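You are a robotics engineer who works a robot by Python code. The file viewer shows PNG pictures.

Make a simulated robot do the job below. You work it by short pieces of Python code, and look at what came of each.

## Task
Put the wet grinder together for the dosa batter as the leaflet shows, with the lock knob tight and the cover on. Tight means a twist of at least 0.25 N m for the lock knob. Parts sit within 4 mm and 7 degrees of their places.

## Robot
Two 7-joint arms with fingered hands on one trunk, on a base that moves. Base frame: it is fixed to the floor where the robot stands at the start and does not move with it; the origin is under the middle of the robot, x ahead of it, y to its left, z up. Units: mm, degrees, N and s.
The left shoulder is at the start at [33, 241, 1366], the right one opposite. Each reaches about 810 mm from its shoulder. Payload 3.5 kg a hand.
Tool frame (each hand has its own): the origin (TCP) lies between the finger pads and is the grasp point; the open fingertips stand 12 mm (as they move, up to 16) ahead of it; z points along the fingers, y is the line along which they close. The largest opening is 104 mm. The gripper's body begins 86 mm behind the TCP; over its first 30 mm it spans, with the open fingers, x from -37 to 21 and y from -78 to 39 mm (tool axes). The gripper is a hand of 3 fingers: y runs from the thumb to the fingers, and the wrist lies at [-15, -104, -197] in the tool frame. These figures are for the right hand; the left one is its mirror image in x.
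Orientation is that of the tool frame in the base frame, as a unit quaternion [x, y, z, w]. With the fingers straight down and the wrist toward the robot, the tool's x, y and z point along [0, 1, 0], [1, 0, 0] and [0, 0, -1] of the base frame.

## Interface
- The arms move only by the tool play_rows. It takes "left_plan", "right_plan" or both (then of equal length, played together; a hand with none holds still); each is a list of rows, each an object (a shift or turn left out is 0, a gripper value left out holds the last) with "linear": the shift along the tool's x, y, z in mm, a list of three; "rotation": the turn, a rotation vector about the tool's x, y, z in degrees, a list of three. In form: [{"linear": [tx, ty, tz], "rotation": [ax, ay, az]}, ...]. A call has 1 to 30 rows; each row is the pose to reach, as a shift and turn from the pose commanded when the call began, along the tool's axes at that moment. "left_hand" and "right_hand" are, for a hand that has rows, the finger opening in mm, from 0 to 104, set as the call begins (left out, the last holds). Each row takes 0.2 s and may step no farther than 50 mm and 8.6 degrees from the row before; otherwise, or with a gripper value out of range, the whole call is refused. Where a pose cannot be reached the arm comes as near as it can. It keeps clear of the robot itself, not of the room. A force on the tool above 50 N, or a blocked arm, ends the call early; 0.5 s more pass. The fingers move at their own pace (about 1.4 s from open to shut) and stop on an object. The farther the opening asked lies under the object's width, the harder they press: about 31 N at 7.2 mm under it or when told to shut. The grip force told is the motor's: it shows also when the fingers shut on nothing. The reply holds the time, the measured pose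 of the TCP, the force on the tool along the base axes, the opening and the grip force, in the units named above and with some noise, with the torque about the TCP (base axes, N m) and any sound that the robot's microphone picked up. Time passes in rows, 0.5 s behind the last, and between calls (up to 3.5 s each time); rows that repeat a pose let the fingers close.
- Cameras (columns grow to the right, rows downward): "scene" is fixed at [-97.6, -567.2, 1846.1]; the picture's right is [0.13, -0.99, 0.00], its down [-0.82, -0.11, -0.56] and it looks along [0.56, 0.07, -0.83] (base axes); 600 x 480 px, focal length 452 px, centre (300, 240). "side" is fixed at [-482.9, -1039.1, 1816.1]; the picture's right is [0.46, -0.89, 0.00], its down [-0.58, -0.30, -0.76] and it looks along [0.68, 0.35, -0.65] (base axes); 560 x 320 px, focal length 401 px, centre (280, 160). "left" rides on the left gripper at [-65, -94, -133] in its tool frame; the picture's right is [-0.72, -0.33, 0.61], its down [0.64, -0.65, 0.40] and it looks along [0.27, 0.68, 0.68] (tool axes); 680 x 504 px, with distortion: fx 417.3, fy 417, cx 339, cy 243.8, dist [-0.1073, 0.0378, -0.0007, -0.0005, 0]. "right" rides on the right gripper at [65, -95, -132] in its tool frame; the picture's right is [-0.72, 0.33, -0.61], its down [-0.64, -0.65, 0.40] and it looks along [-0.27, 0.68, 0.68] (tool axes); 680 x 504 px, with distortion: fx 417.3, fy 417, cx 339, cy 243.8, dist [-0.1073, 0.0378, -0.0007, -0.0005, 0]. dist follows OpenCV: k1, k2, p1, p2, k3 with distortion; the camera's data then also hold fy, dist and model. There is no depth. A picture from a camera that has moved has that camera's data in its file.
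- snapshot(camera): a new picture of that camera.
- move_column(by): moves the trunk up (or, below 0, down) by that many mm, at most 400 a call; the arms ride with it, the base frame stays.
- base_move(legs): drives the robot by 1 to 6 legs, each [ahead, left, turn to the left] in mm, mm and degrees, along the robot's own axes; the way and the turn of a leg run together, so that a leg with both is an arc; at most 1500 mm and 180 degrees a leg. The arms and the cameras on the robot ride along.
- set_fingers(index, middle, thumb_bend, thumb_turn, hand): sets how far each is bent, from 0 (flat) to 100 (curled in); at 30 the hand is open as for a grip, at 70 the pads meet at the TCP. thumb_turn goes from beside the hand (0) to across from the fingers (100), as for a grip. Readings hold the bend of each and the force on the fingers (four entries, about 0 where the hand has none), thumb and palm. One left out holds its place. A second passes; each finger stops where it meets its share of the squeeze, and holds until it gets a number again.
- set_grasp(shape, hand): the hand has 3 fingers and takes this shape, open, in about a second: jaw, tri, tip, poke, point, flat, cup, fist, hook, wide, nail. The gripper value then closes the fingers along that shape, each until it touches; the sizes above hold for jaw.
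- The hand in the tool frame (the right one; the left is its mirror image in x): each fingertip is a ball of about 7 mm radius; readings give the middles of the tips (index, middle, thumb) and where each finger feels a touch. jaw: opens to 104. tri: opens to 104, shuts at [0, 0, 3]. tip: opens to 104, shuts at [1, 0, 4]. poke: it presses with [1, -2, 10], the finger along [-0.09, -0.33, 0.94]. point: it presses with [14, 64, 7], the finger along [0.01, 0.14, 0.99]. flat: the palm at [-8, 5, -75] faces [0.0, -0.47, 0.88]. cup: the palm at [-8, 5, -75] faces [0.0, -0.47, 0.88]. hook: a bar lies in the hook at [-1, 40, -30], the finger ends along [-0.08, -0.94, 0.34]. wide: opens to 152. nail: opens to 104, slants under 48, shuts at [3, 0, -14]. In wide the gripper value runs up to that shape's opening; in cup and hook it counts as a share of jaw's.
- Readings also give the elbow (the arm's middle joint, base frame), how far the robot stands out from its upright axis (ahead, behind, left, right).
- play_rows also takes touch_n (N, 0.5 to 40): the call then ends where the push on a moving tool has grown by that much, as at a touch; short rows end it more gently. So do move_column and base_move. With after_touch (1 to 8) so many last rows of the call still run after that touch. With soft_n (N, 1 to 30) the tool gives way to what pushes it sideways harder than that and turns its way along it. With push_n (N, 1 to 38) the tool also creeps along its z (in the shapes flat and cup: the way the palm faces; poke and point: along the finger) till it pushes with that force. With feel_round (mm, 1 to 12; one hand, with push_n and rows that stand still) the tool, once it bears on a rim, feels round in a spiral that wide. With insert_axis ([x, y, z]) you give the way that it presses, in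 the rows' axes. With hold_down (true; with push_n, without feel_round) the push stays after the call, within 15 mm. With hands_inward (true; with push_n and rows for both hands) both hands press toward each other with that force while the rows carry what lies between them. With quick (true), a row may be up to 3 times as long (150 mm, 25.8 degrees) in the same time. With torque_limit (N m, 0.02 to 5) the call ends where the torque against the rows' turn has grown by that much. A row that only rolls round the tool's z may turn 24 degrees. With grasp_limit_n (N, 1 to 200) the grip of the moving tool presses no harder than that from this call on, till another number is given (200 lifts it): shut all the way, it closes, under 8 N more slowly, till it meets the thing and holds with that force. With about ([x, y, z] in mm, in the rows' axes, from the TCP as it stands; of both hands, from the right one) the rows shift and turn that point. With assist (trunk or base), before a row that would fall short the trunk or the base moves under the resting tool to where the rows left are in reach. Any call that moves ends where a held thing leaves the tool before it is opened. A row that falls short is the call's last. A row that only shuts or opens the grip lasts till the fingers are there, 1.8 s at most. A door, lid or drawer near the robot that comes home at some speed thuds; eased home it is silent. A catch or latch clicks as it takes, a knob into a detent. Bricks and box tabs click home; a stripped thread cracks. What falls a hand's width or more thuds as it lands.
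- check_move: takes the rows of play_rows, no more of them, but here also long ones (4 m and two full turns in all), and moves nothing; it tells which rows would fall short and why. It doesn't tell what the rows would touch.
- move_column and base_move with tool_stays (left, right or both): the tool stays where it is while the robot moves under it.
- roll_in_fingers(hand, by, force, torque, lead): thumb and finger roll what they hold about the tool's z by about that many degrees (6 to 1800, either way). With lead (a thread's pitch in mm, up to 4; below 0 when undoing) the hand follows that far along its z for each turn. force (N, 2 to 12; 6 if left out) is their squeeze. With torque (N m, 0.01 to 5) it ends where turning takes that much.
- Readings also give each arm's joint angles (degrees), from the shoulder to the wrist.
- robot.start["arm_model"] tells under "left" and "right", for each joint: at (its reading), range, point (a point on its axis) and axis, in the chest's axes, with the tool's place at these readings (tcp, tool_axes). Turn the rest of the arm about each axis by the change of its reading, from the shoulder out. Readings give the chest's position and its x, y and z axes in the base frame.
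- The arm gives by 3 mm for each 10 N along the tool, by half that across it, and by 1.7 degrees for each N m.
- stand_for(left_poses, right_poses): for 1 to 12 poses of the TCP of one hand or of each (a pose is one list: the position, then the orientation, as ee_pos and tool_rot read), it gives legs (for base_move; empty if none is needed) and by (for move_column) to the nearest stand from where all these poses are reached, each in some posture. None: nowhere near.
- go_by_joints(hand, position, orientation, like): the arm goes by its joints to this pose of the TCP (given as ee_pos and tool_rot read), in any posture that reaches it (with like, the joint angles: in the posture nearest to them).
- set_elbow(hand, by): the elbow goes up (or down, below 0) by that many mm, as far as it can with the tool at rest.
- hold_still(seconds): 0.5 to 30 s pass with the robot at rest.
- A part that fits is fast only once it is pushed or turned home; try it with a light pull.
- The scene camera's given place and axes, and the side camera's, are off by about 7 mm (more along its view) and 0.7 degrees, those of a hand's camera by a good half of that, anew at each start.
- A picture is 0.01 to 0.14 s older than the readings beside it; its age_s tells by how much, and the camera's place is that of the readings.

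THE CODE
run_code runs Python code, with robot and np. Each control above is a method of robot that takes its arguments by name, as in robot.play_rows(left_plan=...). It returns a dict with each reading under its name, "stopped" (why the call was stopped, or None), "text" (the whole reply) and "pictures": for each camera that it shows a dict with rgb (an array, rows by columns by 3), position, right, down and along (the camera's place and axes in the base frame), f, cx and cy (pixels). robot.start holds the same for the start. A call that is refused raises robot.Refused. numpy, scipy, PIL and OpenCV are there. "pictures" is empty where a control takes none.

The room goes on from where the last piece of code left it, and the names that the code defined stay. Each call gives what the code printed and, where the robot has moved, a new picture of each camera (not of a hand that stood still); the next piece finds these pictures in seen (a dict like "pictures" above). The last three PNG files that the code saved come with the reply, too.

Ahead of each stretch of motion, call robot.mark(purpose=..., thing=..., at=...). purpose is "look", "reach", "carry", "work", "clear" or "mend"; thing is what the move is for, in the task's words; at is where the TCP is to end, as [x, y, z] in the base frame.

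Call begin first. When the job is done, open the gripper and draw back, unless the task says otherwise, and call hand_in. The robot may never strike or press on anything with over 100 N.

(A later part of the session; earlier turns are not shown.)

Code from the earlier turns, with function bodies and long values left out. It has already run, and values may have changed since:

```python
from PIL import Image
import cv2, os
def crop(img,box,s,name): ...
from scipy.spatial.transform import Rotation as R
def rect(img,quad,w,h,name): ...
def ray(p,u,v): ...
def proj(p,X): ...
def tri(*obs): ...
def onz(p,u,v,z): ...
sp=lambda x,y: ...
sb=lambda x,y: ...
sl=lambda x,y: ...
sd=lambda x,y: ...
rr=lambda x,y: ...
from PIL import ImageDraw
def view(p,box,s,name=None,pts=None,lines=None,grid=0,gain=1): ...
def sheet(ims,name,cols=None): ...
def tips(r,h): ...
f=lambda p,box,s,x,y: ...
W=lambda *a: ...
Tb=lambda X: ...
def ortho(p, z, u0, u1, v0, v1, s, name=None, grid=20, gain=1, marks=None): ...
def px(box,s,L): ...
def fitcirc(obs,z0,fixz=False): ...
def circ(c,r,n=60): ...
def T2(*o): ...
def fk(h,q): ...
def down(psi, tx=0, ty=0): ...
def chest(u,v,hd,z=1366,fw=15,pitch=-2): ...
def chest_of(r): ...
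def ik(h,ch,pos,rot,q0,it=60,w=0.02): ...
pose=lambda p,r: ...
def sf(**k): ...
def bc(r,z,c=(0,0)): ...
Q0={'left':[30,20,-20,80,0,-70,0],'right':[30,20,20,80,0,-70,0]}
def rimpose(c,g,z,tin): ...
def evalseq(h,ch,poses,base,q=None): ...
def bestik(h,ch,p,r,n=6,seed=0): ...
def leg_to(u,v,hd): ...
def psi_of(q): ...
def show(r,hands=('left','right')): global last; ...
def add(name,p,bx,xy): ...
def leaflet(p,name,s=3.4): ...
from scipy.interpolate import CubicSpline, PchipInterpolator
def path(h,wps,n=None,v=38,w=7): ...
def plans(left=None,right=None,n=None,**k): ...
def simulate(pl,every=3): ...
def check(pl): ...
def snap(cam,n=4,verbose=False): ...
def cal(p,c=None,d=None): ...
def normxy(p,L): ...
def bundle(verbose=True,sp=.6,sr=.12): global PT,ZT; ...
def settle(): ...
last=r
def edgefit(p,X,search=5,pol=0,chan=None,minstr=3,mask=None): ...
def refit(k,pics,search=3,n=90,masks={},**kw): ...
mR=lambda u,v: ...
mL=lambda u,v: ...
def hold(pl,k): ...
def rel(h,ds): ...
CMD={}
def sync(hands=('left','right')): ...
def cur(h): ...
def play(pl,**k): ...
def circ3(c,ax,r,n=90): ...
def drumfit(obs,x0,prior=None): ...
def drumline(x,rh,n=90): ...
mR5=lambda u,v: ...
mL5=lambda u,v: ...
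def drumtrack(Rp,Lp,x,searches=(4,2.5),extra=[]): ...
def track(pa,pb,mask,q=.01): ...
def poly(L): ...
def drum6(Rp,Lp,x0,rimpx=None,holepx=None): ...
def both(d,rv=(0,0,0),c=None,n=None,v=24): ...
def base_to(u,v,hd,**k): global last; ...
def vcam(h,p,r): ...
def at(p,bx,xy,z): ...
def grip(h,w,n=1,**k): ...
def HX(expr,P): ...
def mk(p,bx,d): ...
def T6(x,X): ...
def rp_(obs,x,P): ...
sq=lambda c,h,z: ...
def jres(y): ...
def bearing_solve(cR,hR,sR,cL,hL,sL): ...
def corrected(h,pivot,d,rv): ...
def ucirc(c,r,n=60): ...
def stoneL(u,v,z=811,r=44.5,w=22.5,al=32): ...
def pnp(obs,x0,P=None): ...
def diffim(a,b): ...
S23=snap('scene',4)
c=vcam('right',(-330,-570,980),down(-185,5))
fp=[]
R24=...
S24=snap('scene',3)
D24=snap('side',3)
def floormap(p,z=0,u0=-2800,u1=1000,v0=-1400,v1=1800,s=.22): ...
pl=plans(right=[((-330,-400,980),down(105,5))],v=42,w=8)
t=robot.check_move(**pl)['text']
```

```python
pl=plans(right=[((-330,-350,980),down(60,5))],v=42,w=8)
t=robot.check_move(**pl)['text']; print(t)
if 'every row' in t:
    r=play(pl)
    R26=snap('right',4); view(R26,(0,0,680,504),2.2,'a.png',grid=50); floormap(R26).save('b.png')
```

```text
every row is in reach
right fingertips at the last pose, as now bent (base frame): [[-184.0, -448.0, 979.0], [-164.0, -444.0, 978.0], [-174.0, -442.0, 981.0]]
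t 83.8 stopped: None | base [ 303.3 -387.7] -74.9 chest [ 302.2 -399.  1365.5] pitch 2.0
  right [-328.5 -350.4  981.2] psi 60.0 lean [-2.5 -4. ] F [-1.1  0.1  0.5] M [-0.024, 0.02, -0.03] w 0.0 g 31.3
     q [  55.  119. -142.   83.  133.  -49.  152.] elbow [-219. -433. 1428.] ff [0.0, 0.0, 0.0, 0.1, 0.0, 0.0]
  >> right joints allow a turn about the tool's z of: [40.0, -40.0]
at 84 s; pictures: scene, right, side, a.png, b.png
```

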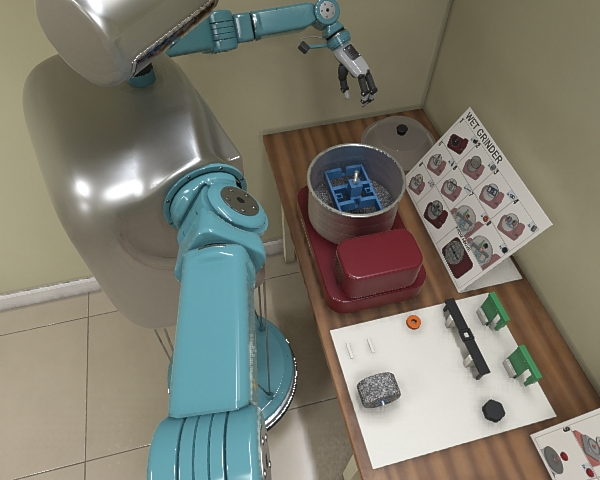

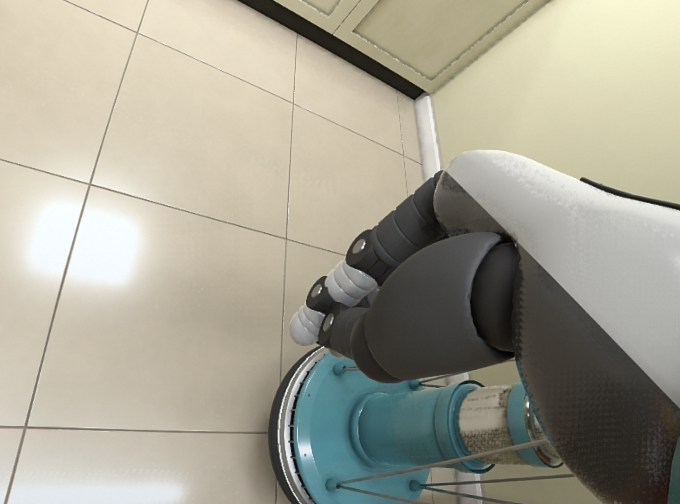

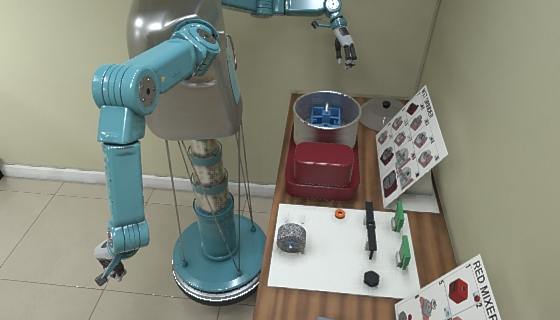

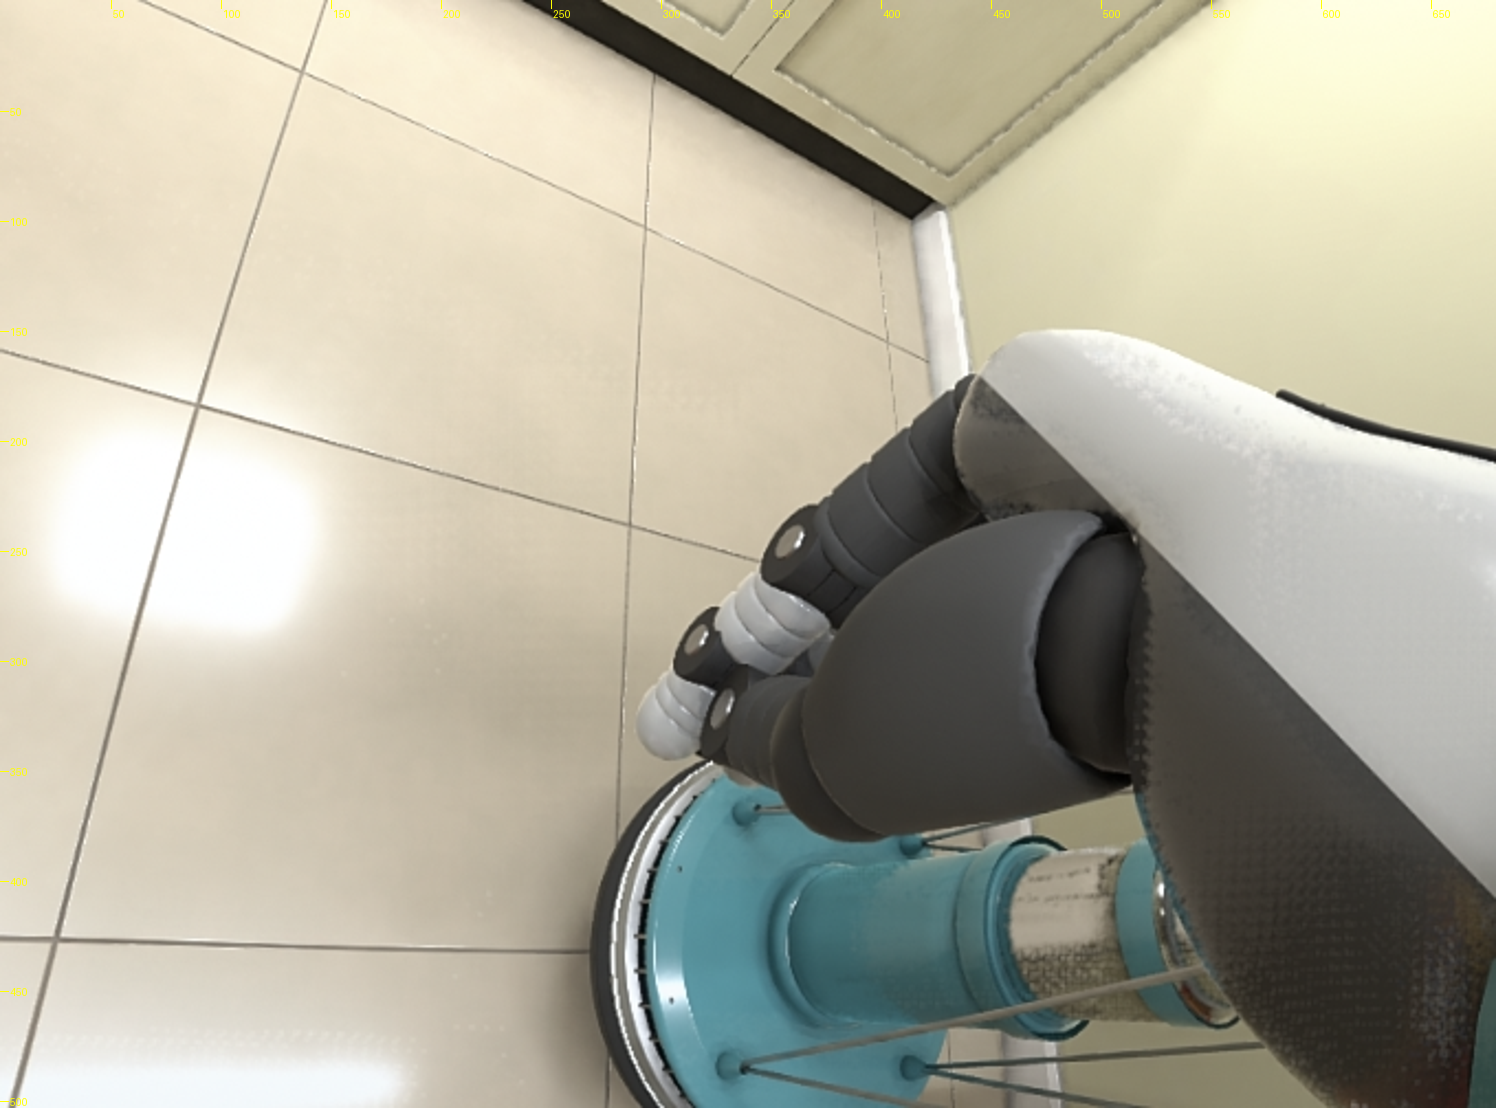

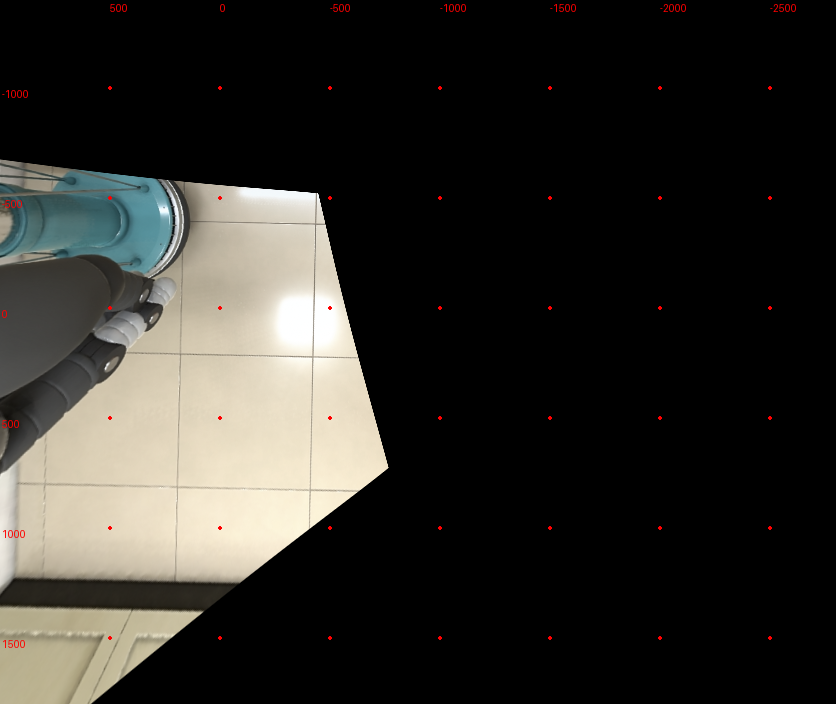

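```python
def path(h,wps,n=None,v=38,w=7):
    p0,r0=cur(h); Ps=[np.zeros(3)];Rs=[np.zeros(3)]
    for p,r in wps:
        Ps.append(r0.inv().apply(W(p)-p0))
        if r is None: Rs.append(Rs[-1]); continue
        a=(r0.inv()*r).as_rotvec(degrees=True); nn=np.linalg.norm(a)
        if nn>1:
            b=a-360*a/nn
            if np.linalg.norm(b-Rs[-1])<np.linalg.norm(a-Rs[-1]): a=b
        Rs.append(a)
    Y=np.c_[Ps,Rs]; d=np.diff(Y,axis=0); seg=np.maximum(np.maximum(np.linalg.norm(d[:,:3],axis=1)/v,np.linalg.norm(d[:,3:],axis=1)/w),1e-3)
    s=np.r_[0,np.cumsum(seg)]
    Yt=np.c_[Tb(r0.apply(Y[:,:3])),Y[:,3:]]; sp_=PchipInterpolator(s,Yt)
    m=n or max(2,int(np.ceil(s[-1]+1.5)))
    while True:
        t=(np.arange(m)+.5); vel=np.minimum(1,np.minimum(t,m-t)/2.0); tt=np.cumsum(vel)/vel.sum()*s[-1]
        Z=sp_(tt); Z[:,:3]=r0.inv().apply(W(Z[:,:3]))
        dz=np.diff(np.r_[np.zeros((1,6)),Z],axis=0)
        if n or (np.linalg.norm(dz[:,:3],axis=1).max()<49 and np.linalg.norm(dz[:,3:],axis=1).max()<8.5): break
        m+=1
    return [{'linear':[float(a) for a in z[:3]],'rotation':[float(a) for a in z[3:]]} for z in Z]
pl=plans(right=[((-330,-380,900),down(150,3)),((-230,-400,740),down(-112))],v=42,w=8)
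simulate(pl); t=robot.check_move(**pl)['text']; print(t)
if 'every row' in t:
    r=play(pl)
    R27=snap('right',4); view(R27,(0,0,680,504),2.2,'a.png',grid=50); floormap(R27).save('b.png')
```

```text
right 26 rows
   2 [-330. -356.  970.] 0 7 [  48.  116. -140.   89.  126.  -39.  149.] elb [-220. -459. 1429.]
   5 [-330. -365.  952.] 0 23 [  16.  104. -124.   96.  119.  -16.  147.] elb [-220. -531. 1412.]
   7 [-330. -370.  938.] 33 0 [  29.  105. -134.   99.   69.  -17.  172.] elb [-223. -515. 1407.]
   8 [-330. -372.  930.] 17 0 [  59.  116. -147.  100.   56.  -32.  172.] elb [-222. -442. 1409.]
   9 [-330. -375.  922.] 33 0 [  74.  128. -147.  101.   46.  -43.  160.] elb [-208. -377. 1395.]
   10 [-330. -377.  913.] 14 0 [  86.  140. -147.  101.   37.  -50.  145.] elb [-182. -321. 1365.]
   11 [-330. -379.  904.] 6 0 [  91.  146. -147.  101.   30.  -51.  136.] elb [-163. -294. 1344.]
   12 [-330. -381.  895.] 26 0 [  93.  147. -147.  100.   23.  -47.  132.] elb [-159. -291. 1336.]
   13 [-328. -383.  886.] 54 0 [  94.  147. -147.   99.   16.  -43.  129.] elb [-159. -292. 1330.]
   14 [-324. -385.  875.] 82 0 [  96.  147. -147.   98.    9.  -39.  128.] elb [-159. -293. 1325.]
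   15 [-319. -387.  864.] 110 0 [  97.  147. -147.   97.    1.  -34.  127.] elb [-159. -294. 1320.]
   16 [-313. -388.  852.] 138 0 [  98.  147. -147.   96.   -8.  -30.  127.] elb [-159. -295. 1314.]
   17 [-305. -390.  840.] 164 0 [ 100.  147. -147.   95.  -18.  -26.  127.] elb [-158. -296. 1308.]
   18 [-297. -392.  827.] 190 0 [ 101.  147. -147.   94.  -29.  -22.  130.] elb [-158. -298. 1301.]
   19 [-287. -393.  814.] 213 0 [ 103.  147. -147.   92.  -43.  -18.  134.] elb [-157. -300. 1293.]
   20 [-277. -395.  800.] 233 0 [ 106.  147. -147.   90.  -60.  -14.  141.] elb [-156. -303. 1284.]
   21 [-266. -396.  786.] 252 0 [ 106.  147. -147.   88.  -87.  -14.  162.] elb [-156. -304. 1280.]
   22 [-254. -398.  771.] 275 0 [ 107.  147. -147.   86. -106.  -17.  172.] elb [-156. -304. 1279.]
   23 [-242. -399.  756.] 302 0 [ 106.  147. -147.   84. -114.  -21.  172.] elb [-156. -304. 1281.]
   24 [-233. -400.  744.] 321 0 [ 107.  147. -147.   83. -120.  -24.  172.] elb [-156. -304. 1280.]
   25 [-230. -400.  740.] 327 0 [ 107.  147. -147.   82. -122.  -25.  172.] elb [-156. -304. 1280.]
right hand would fall short: row 13, 14, 15, 16, 17, 18, 19, 20, 21, 22, 23, 24, 25, 26 (row 13: joint 2, 3 at its end (1 is at the shoulder); short by 10.0 mm and 8.0 degrees; another posture of the arm reaches the last pose; with assist the robot looks for a place from which the rows are in reach)
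right fingertips at the last pose, as now bent (base frame): [[-61.0, -454.0, 739.0], [-80.0, -461.0, 738.0], [-70.0, -461.0, 741.0]]
at 84 s; pictures: scene, side
```

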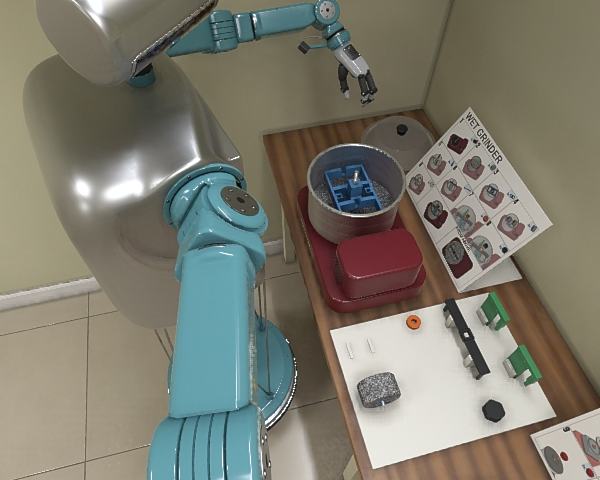

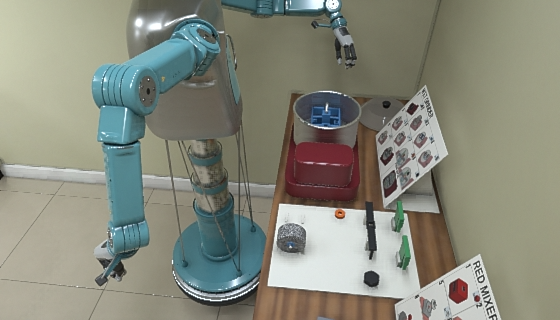

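```python
r=base_to(303,-30,-75)
tgt=(0,-330,800); rot=down(-112)
q,e,m,P=ik('right',chest_of(last),W(tgt),rot,Q0['right'],it=80); print(q.round(),e,m,P[3])
def gbj(h,p,rot,like):
    r=robot.go_by_joints(hand=h,position=[float(a) for a in W(p)],orientation=[float(a) for a in rot.as_quat()],like=[float(a) for a in like]); show(r,[h]); CMD[h]=(W(p),rot); return r
r=gbj('right',tgt,rot,q)
R27=snap('right',4); view(R27,(0,0,680,504),2.2,'a.png',grid=50); floormap(R27).save('b.png')
```

```text
t 86.4 stopped: None | base [301.  -30.2] -75.1 chest [ 303.2  -46.7 1366.5] pitch 2.0
  left [ 650.5 -536.8 1059.9] psi -148.1 lean [-8.5 -5.5] F [-0.1 -0.2  0.5] M [-0.028, 0.011, 0.02] w 41.3 g 0.1
     q [ 62.  32. -52.  54. 101. -69. -68.] elbow [ 744. -201. 1248.] ff [0.1, 0.0, 0.0, 0.0, 0.1, 0.0]
  right [-329.7    3.9  981.7] psi 60.0 lean [-2.4 -4.1] F [-0.3 -0.4 -0.3] M [-0.017, 0.039, 0.02] w 0.0 g 30.9
     q [  55.  119. -142.   83.  133.  -49.  152.] elbow [-217.  -82. 1428.] ff [0.0, 0.0, 0.0, 0.0, 0.0, 0.0]
[-38.   9.   7. 109. -17. -42.  51.] 2.958145779860263e-13 28.25202880769009 [ -17.5   20.8 1119.1]
t 90.8 stopped: None | base [300.9 -29.9] -75.1 chest [ 303.2  -47.1 1366.3] pitch 2.0
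  right [  -1.2 -328.2  801. ] psi -112.2 lean [-0.1 -0.2] F [-1.1 -0.6  0.8] M [-0.024, 0.02, 0.03] w 0.0 g 31.3
     q [-38.   8.   8. 109. -17. -41.  49.] elbow [ -12.   26. 1117.] ff [0.0, 0.1, 0.0, 0.0, 0.1, 0.0]
at 91 s; pictures: scene, right, left, side, a.png, b.png
```

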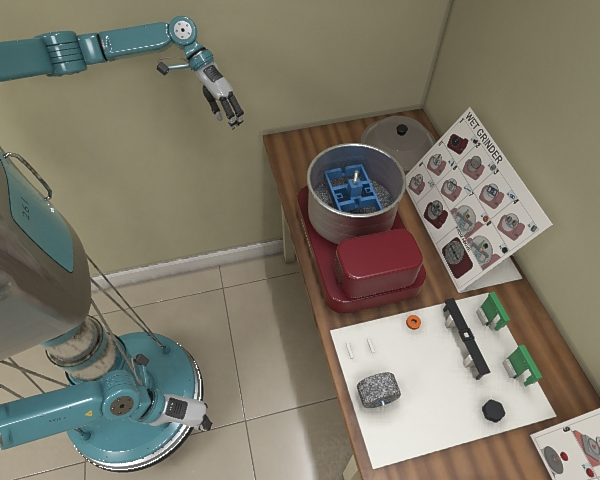

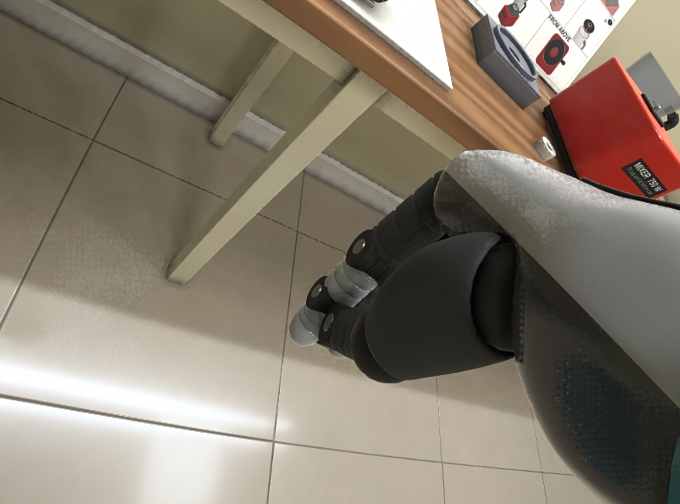

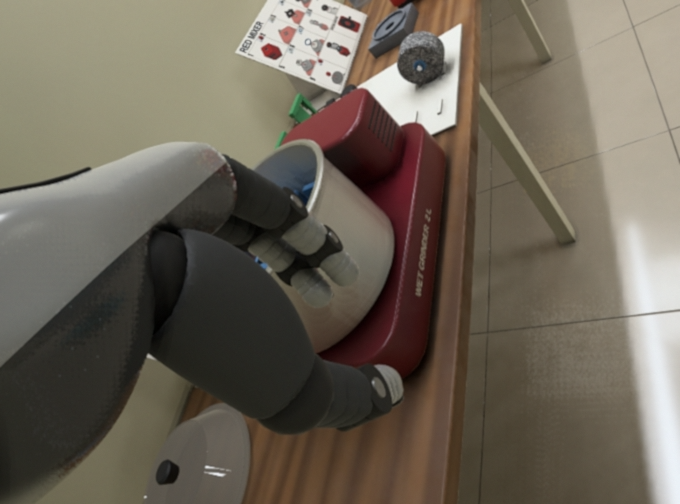

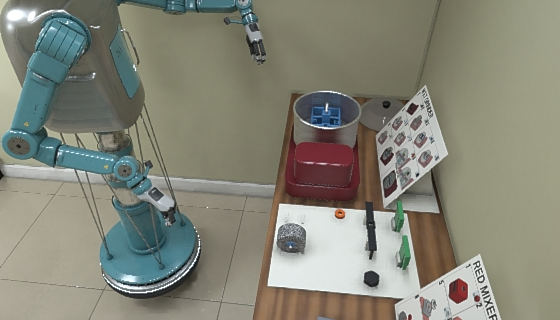

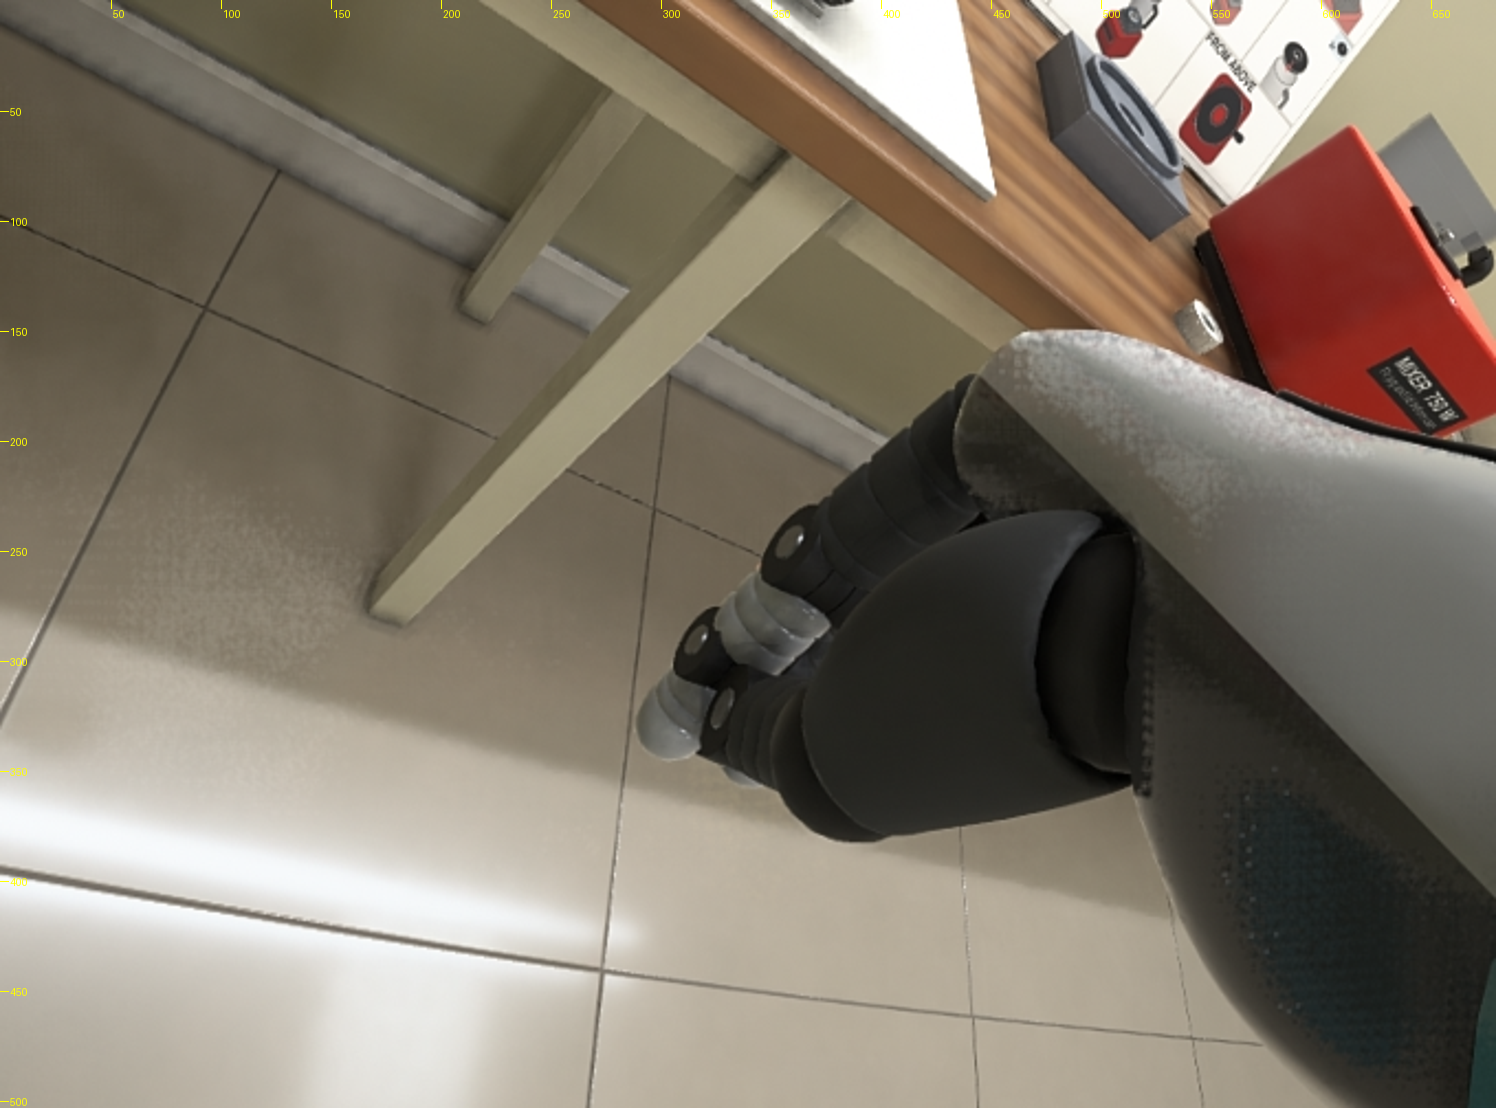

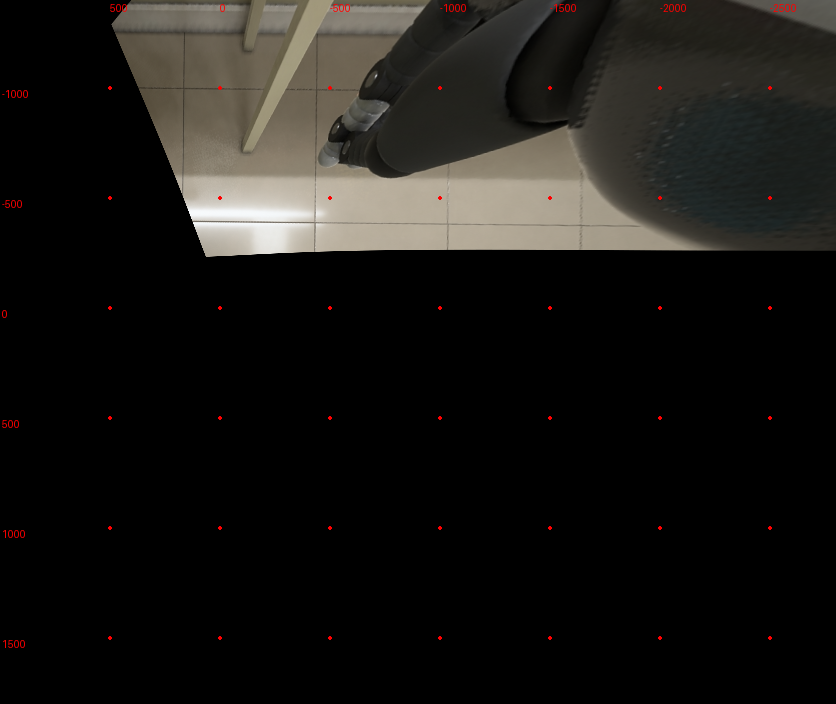

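```python
pl=plans(right=[((-80,-280,800),down(-165))],v=42,w=8)
t=robot.check_move(**pl)['text']; print(t)
if 'every row' in t:
    r=play(pl)
    R28=snap('right',4); view(R28,(0,0,680,504),2.2,'a.png',grid=50); floormap(R28).save('b.png')
```

```text
every row is in reach
right fingertips at the last pose, as now bent (base frame): [[34.0, -293.0, 798.0], [17.0, -282.0, 797.0], [23.0, -290.0, 800.0]]
t 92.9 stopped: None | base [300.9 -29.9] -75.1 chest [ 303.2  -47.2 1366.1] pitch 2.0
  right [ -78.3 -280.   800.6] psi -165.1 lean [ 0. -0.] F [0.5 0.5 0.1] M [0.037, -0.015, 0.02] w 0.0 g 31.0
     q [-36.  11.   8. 108. -25. -72.  99.] elbow [ -26.   11. 1117.] ff [0.1, 0.1, 0.1, 0.0, 0.0, 0.0]
  >> right joints allow a turn about the tool's z of: [220.0, -350.0]
at 93 s; pictures: scene, right, side, a.png, b.png
```

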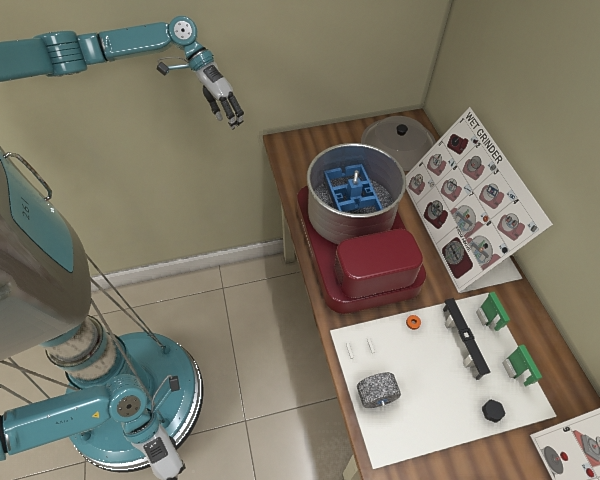

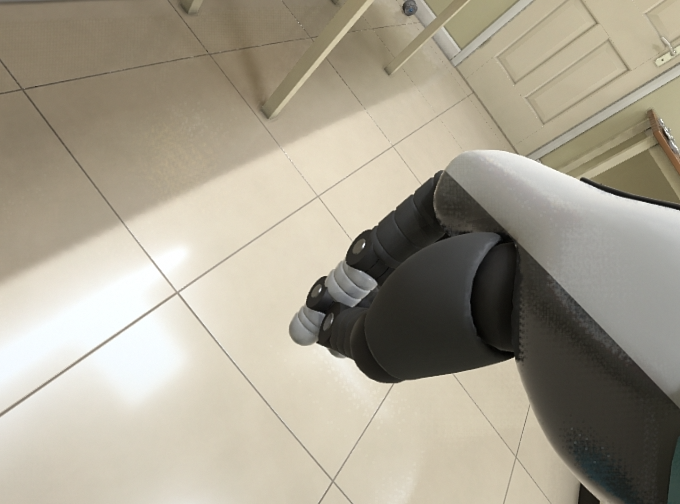

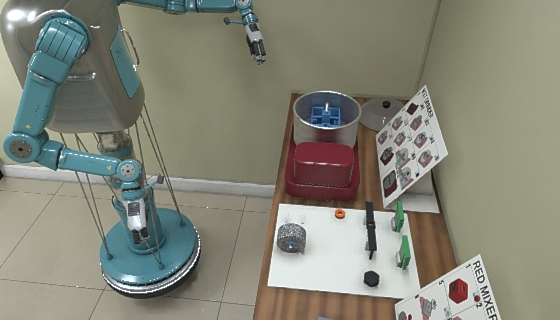

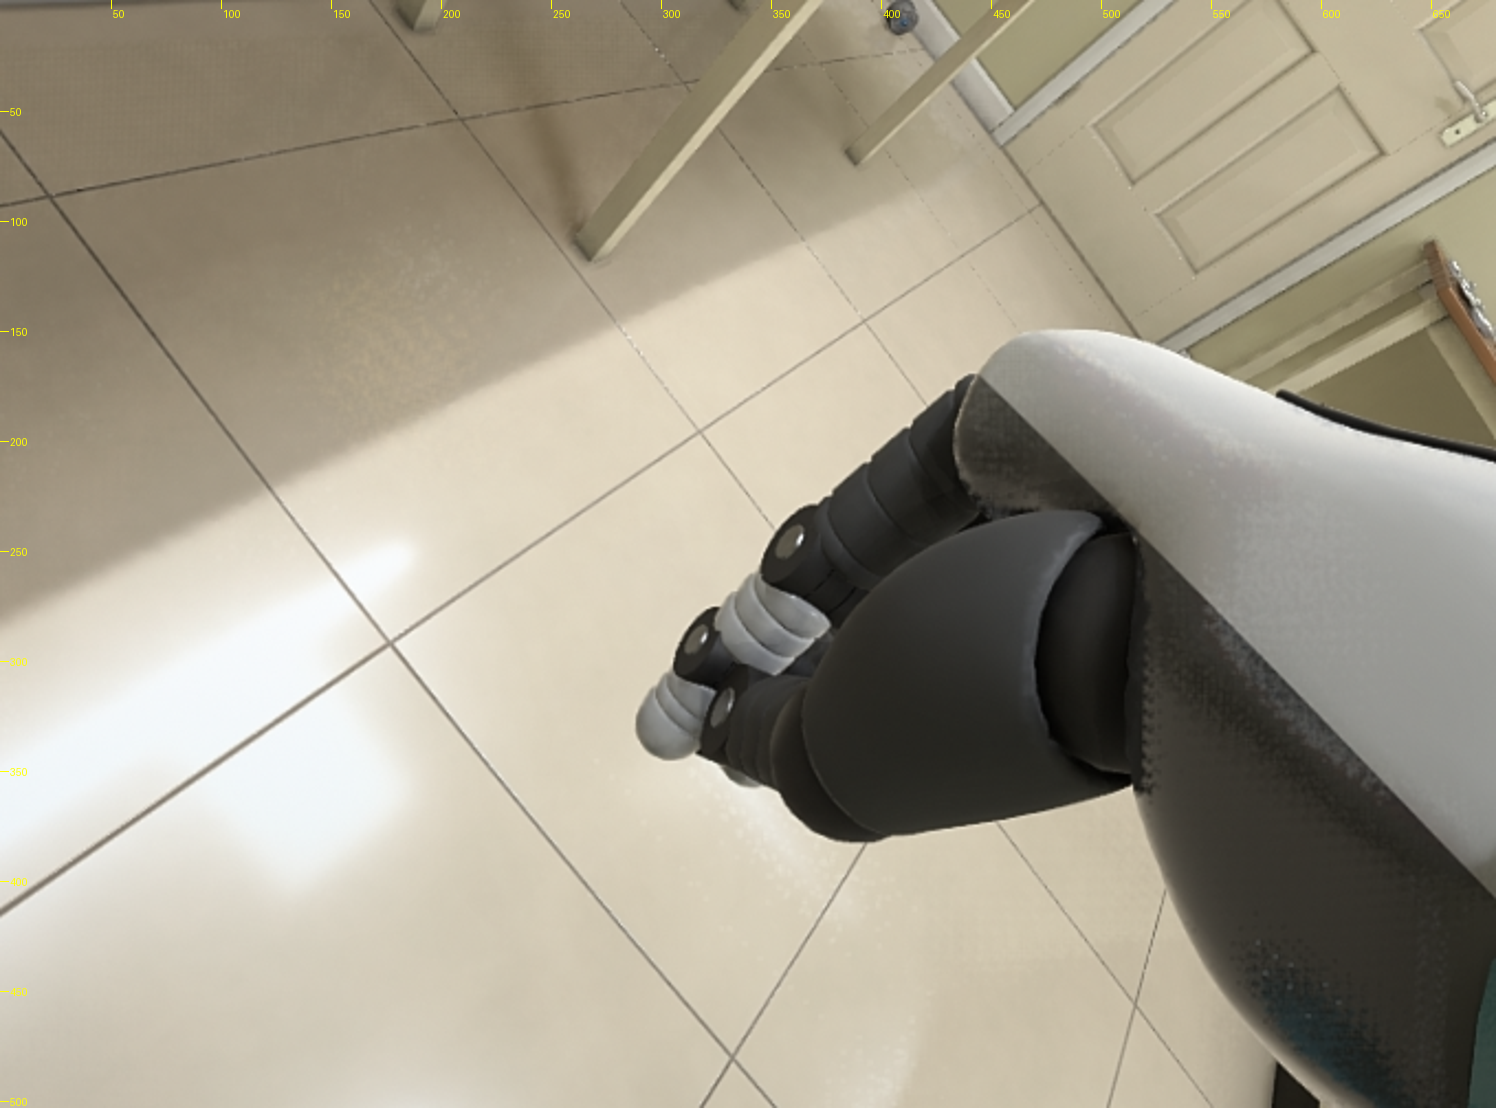

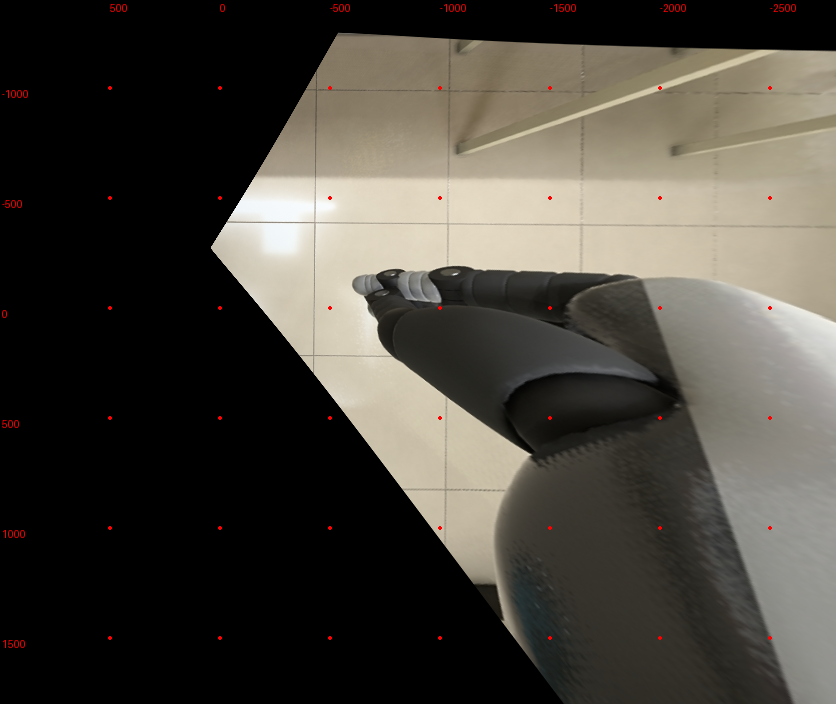

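```python
view(R28,(370,0,490,90),10,'a.png',grid=10)
c=cal(R28)
print('stone',Tb(onz(c,409,7.5,45)))
for n,uv in dict(leg=(388,74),wall=(420,24),door=(455,66),door2=(518,152)).items(): print(n,Tb(onz(c,*uv,0)))
c=cal(R24)
for n,uv in dict(door=(406,15),door2=(468,80),leg=(480,138),leg2=(484,106)).items(): print(n,Tb(onz(c,*uv,0)))
```

```text
stone [-2845.5 -1058.2    45. ]
leg [-2059.7  -696.2     0. ]
wall [-2963.6  -955.2     0. ]
door [-3025.1  -586.9    -0. ]
door2 [-3039.3   166.1     0. ]
door [-2954.6  -359.2     0. ]
door2 [-2960.6   229.      0. ]
leg [-2508.3   424.1     0. ]
leg2 [-2865.5   410.      0. ]
at 93 s; pictures: a.png
```

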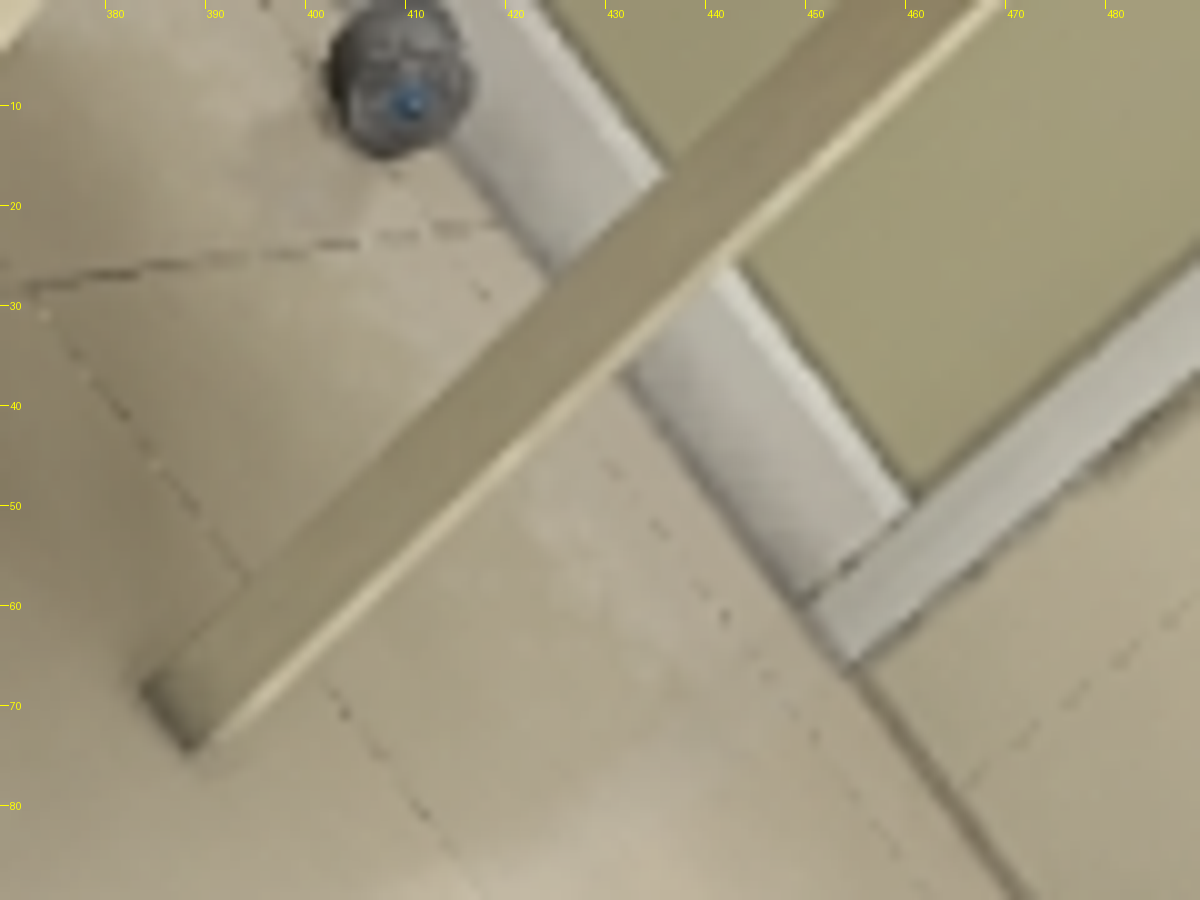

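```python
robot.mark(purpose='mend',thing='fallen roller stone',at=[float(a) for a in W(-2840,-1060,70)])
x,y,h=last['robot x, y, heading']; D=R.from_euler('z',-h,degrees=True).apply(W(-1950,0,0)-[x,y,0]); print(D)
r=robot.base_move(legs=[[float(D[0]/2),float(D[1]/2),0]]*2); show(r); sync()
R29=snap('right',4); L29=snap('left',4)
view(R29,(0,0,680,504),2.2,'a.png',grid=50)
```

```text
[ -607.7 -2167.6     0. ]
t 104.4 stopped: None | base [-1955.9     0.8] -75.6 chest [-1949.9   -11.6  1363.5] pitch 2.0
  left [-1608.5  -505.9  1060.3] psi -148.6 lean [-8.4 -5.5] F [ 0.4 -0.1 -0.5] M [0.0, 0.0, 0.04] w 41.3 g 0.1
     q [ 62.  32. -52.  54. 101. -69. -68.] elbow [-1517.  -170.  1246.] ff [0.0, 0.0, 0.2, 0.0, 0.0, 0.0]
  right [-2337.   -242.    800.8] psi -165.4 lean [ 0.2 -0.1] F [-0.1  0.   0.1] M [-0.017, -0.015, 0.02] w 0.0 g 31.2
     q [-36.  11.   8. 108. -25. -72.  99.] elbow [-2280.    49.  1116.] ff [0.0, 0.0, 0.0, 0.0, 0.0, 0.1]
cmd left [-1608.6  -506.1  1060. ] -148.63 [-8.41, -5.47]
cmd right [-2336.1  -241.6   800. ] -165.49 [0.14, -0.08]
at 104 s; pictures: scene, right, left, side, a.png
```

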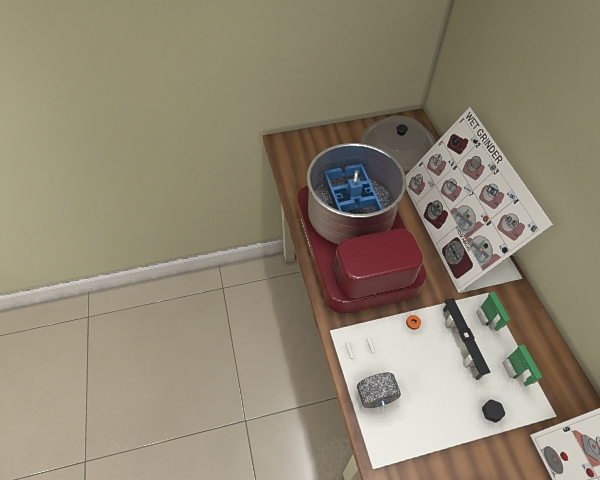

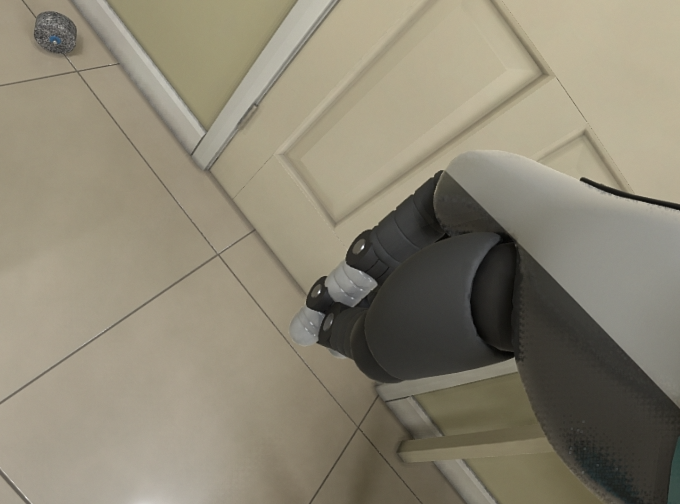

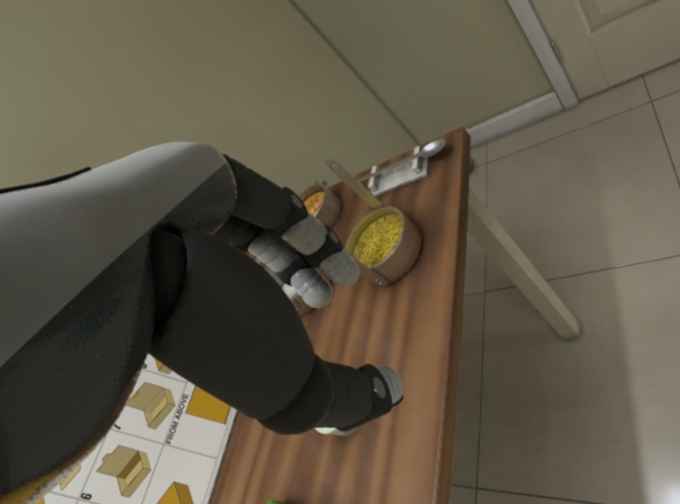

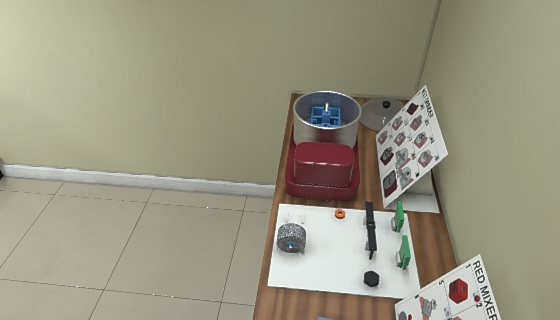

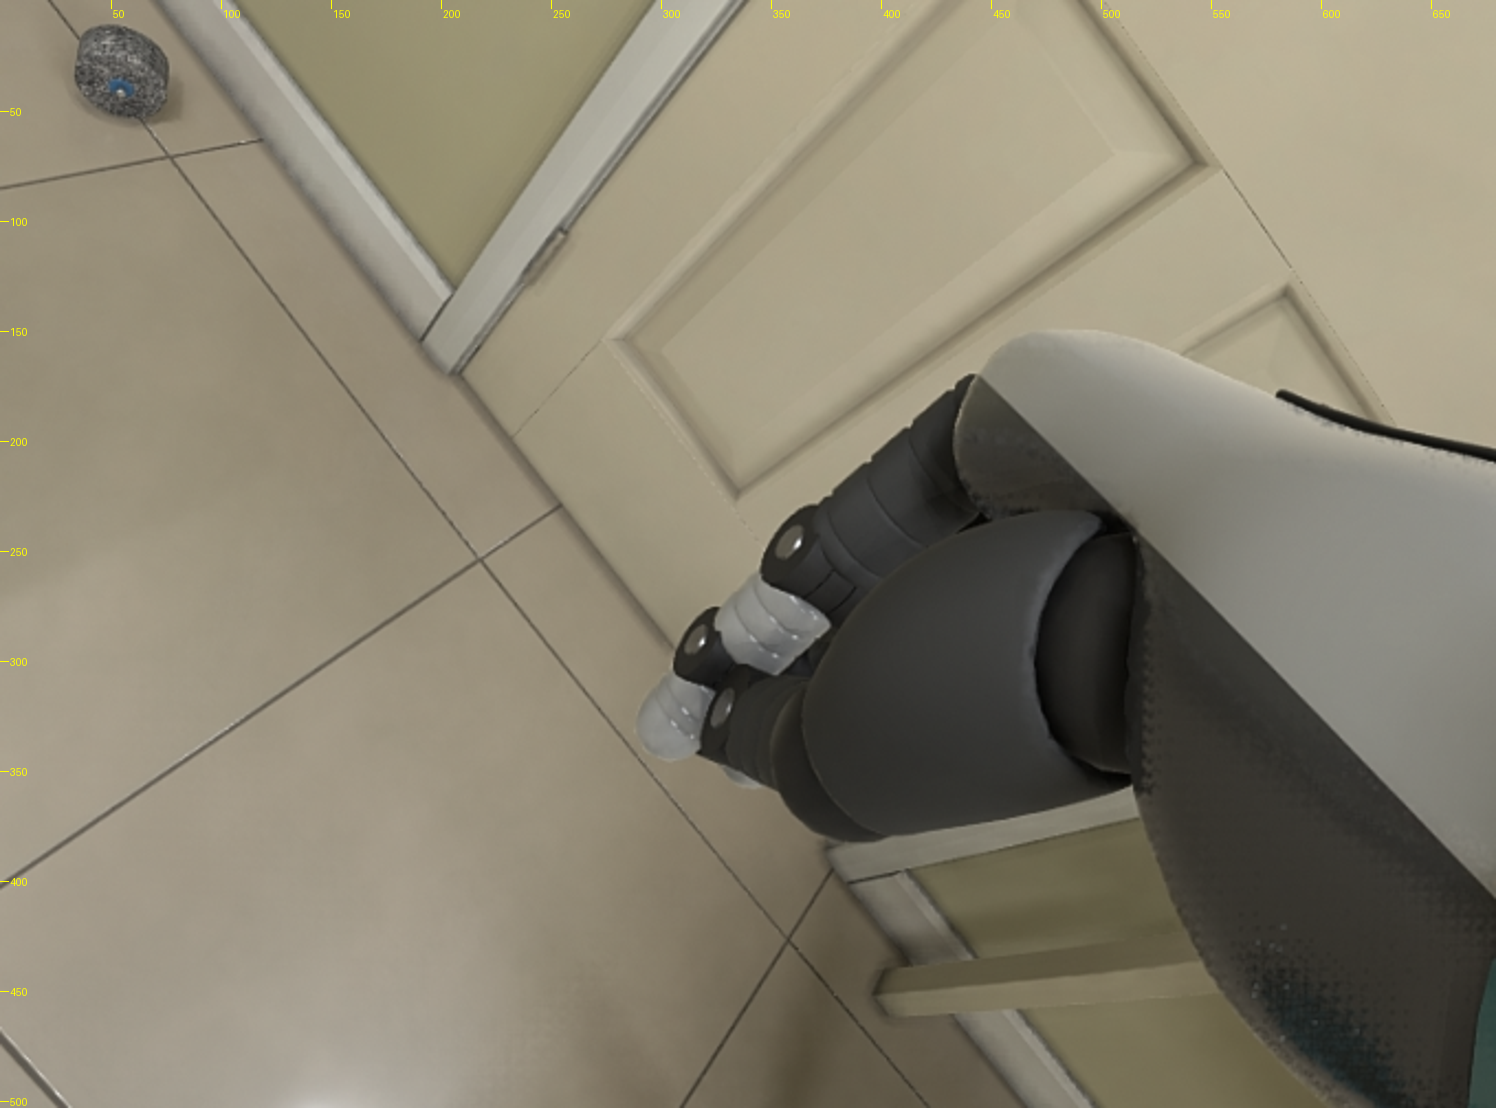

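```python
c=cal(R29); E=((0,0),2.2)
print('stone',at(R29,E,(121,71),45),'hub',at(R29,E,(120,87),45),'axle',at(R29,E,(121,94),45))
for n,xy in dict(base=(262,140),base2=(160,5),frame=(455,375),door=(560,506),frame2=(830,850),leg=(885,1015),tile=(481,560),tile2=(171,157)).items(): print(n,at(R29,E,xy,0))
c=cal(L29)
for n,uv,z in [('corner',(464,128),767),('leg',(572,338),0),('edge',(455,400),767),('end',(360,172),767)]: print(n,Tb(onz(c,*uv,z)))
def stone3(c,yaw,r=45,w=25,al=34):
    Rz=R.from_euler('z',yaw,degrees=True); return [W(Rz.apply(Tb(L))+c) for L in stoneL(0,0,0,r,w,al)]
sc=at(R29,E,(121,71),45)
sheet([view(cal(R29),(20,0,90,70),8,lines=stone3(sc,y)) for y in (70,80,90)],'a.png')
```

```text
stone [-2841.5 -1059.1    45. ] hub [-2827.1 -1037.9    45. ] axle [-2822.5 -1028.5    45. ]
base [-2977.1  -969.2     0. ]
base2 [-2981.4 -1191.8     0. ]
frame [-2988.7  -580.2    -0. ]
door [-2990.3  -365.1     0. ]
frame2 [-2979.7   218.8    -0. ]
leg [-2875.7   414.7     0. ]
tile [-2845.5  -365.7     0. ]
tile2 [-2853.3  -970.1     0. ]
corner [-2097.5  -630.2   767. ]
leg [-2046.4  -707.7     0. ]
edge [-1660.6  -623.8   767. ]
end [-2108.3  -859.7   767. ]
at 104 s; pictures: a.png
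```

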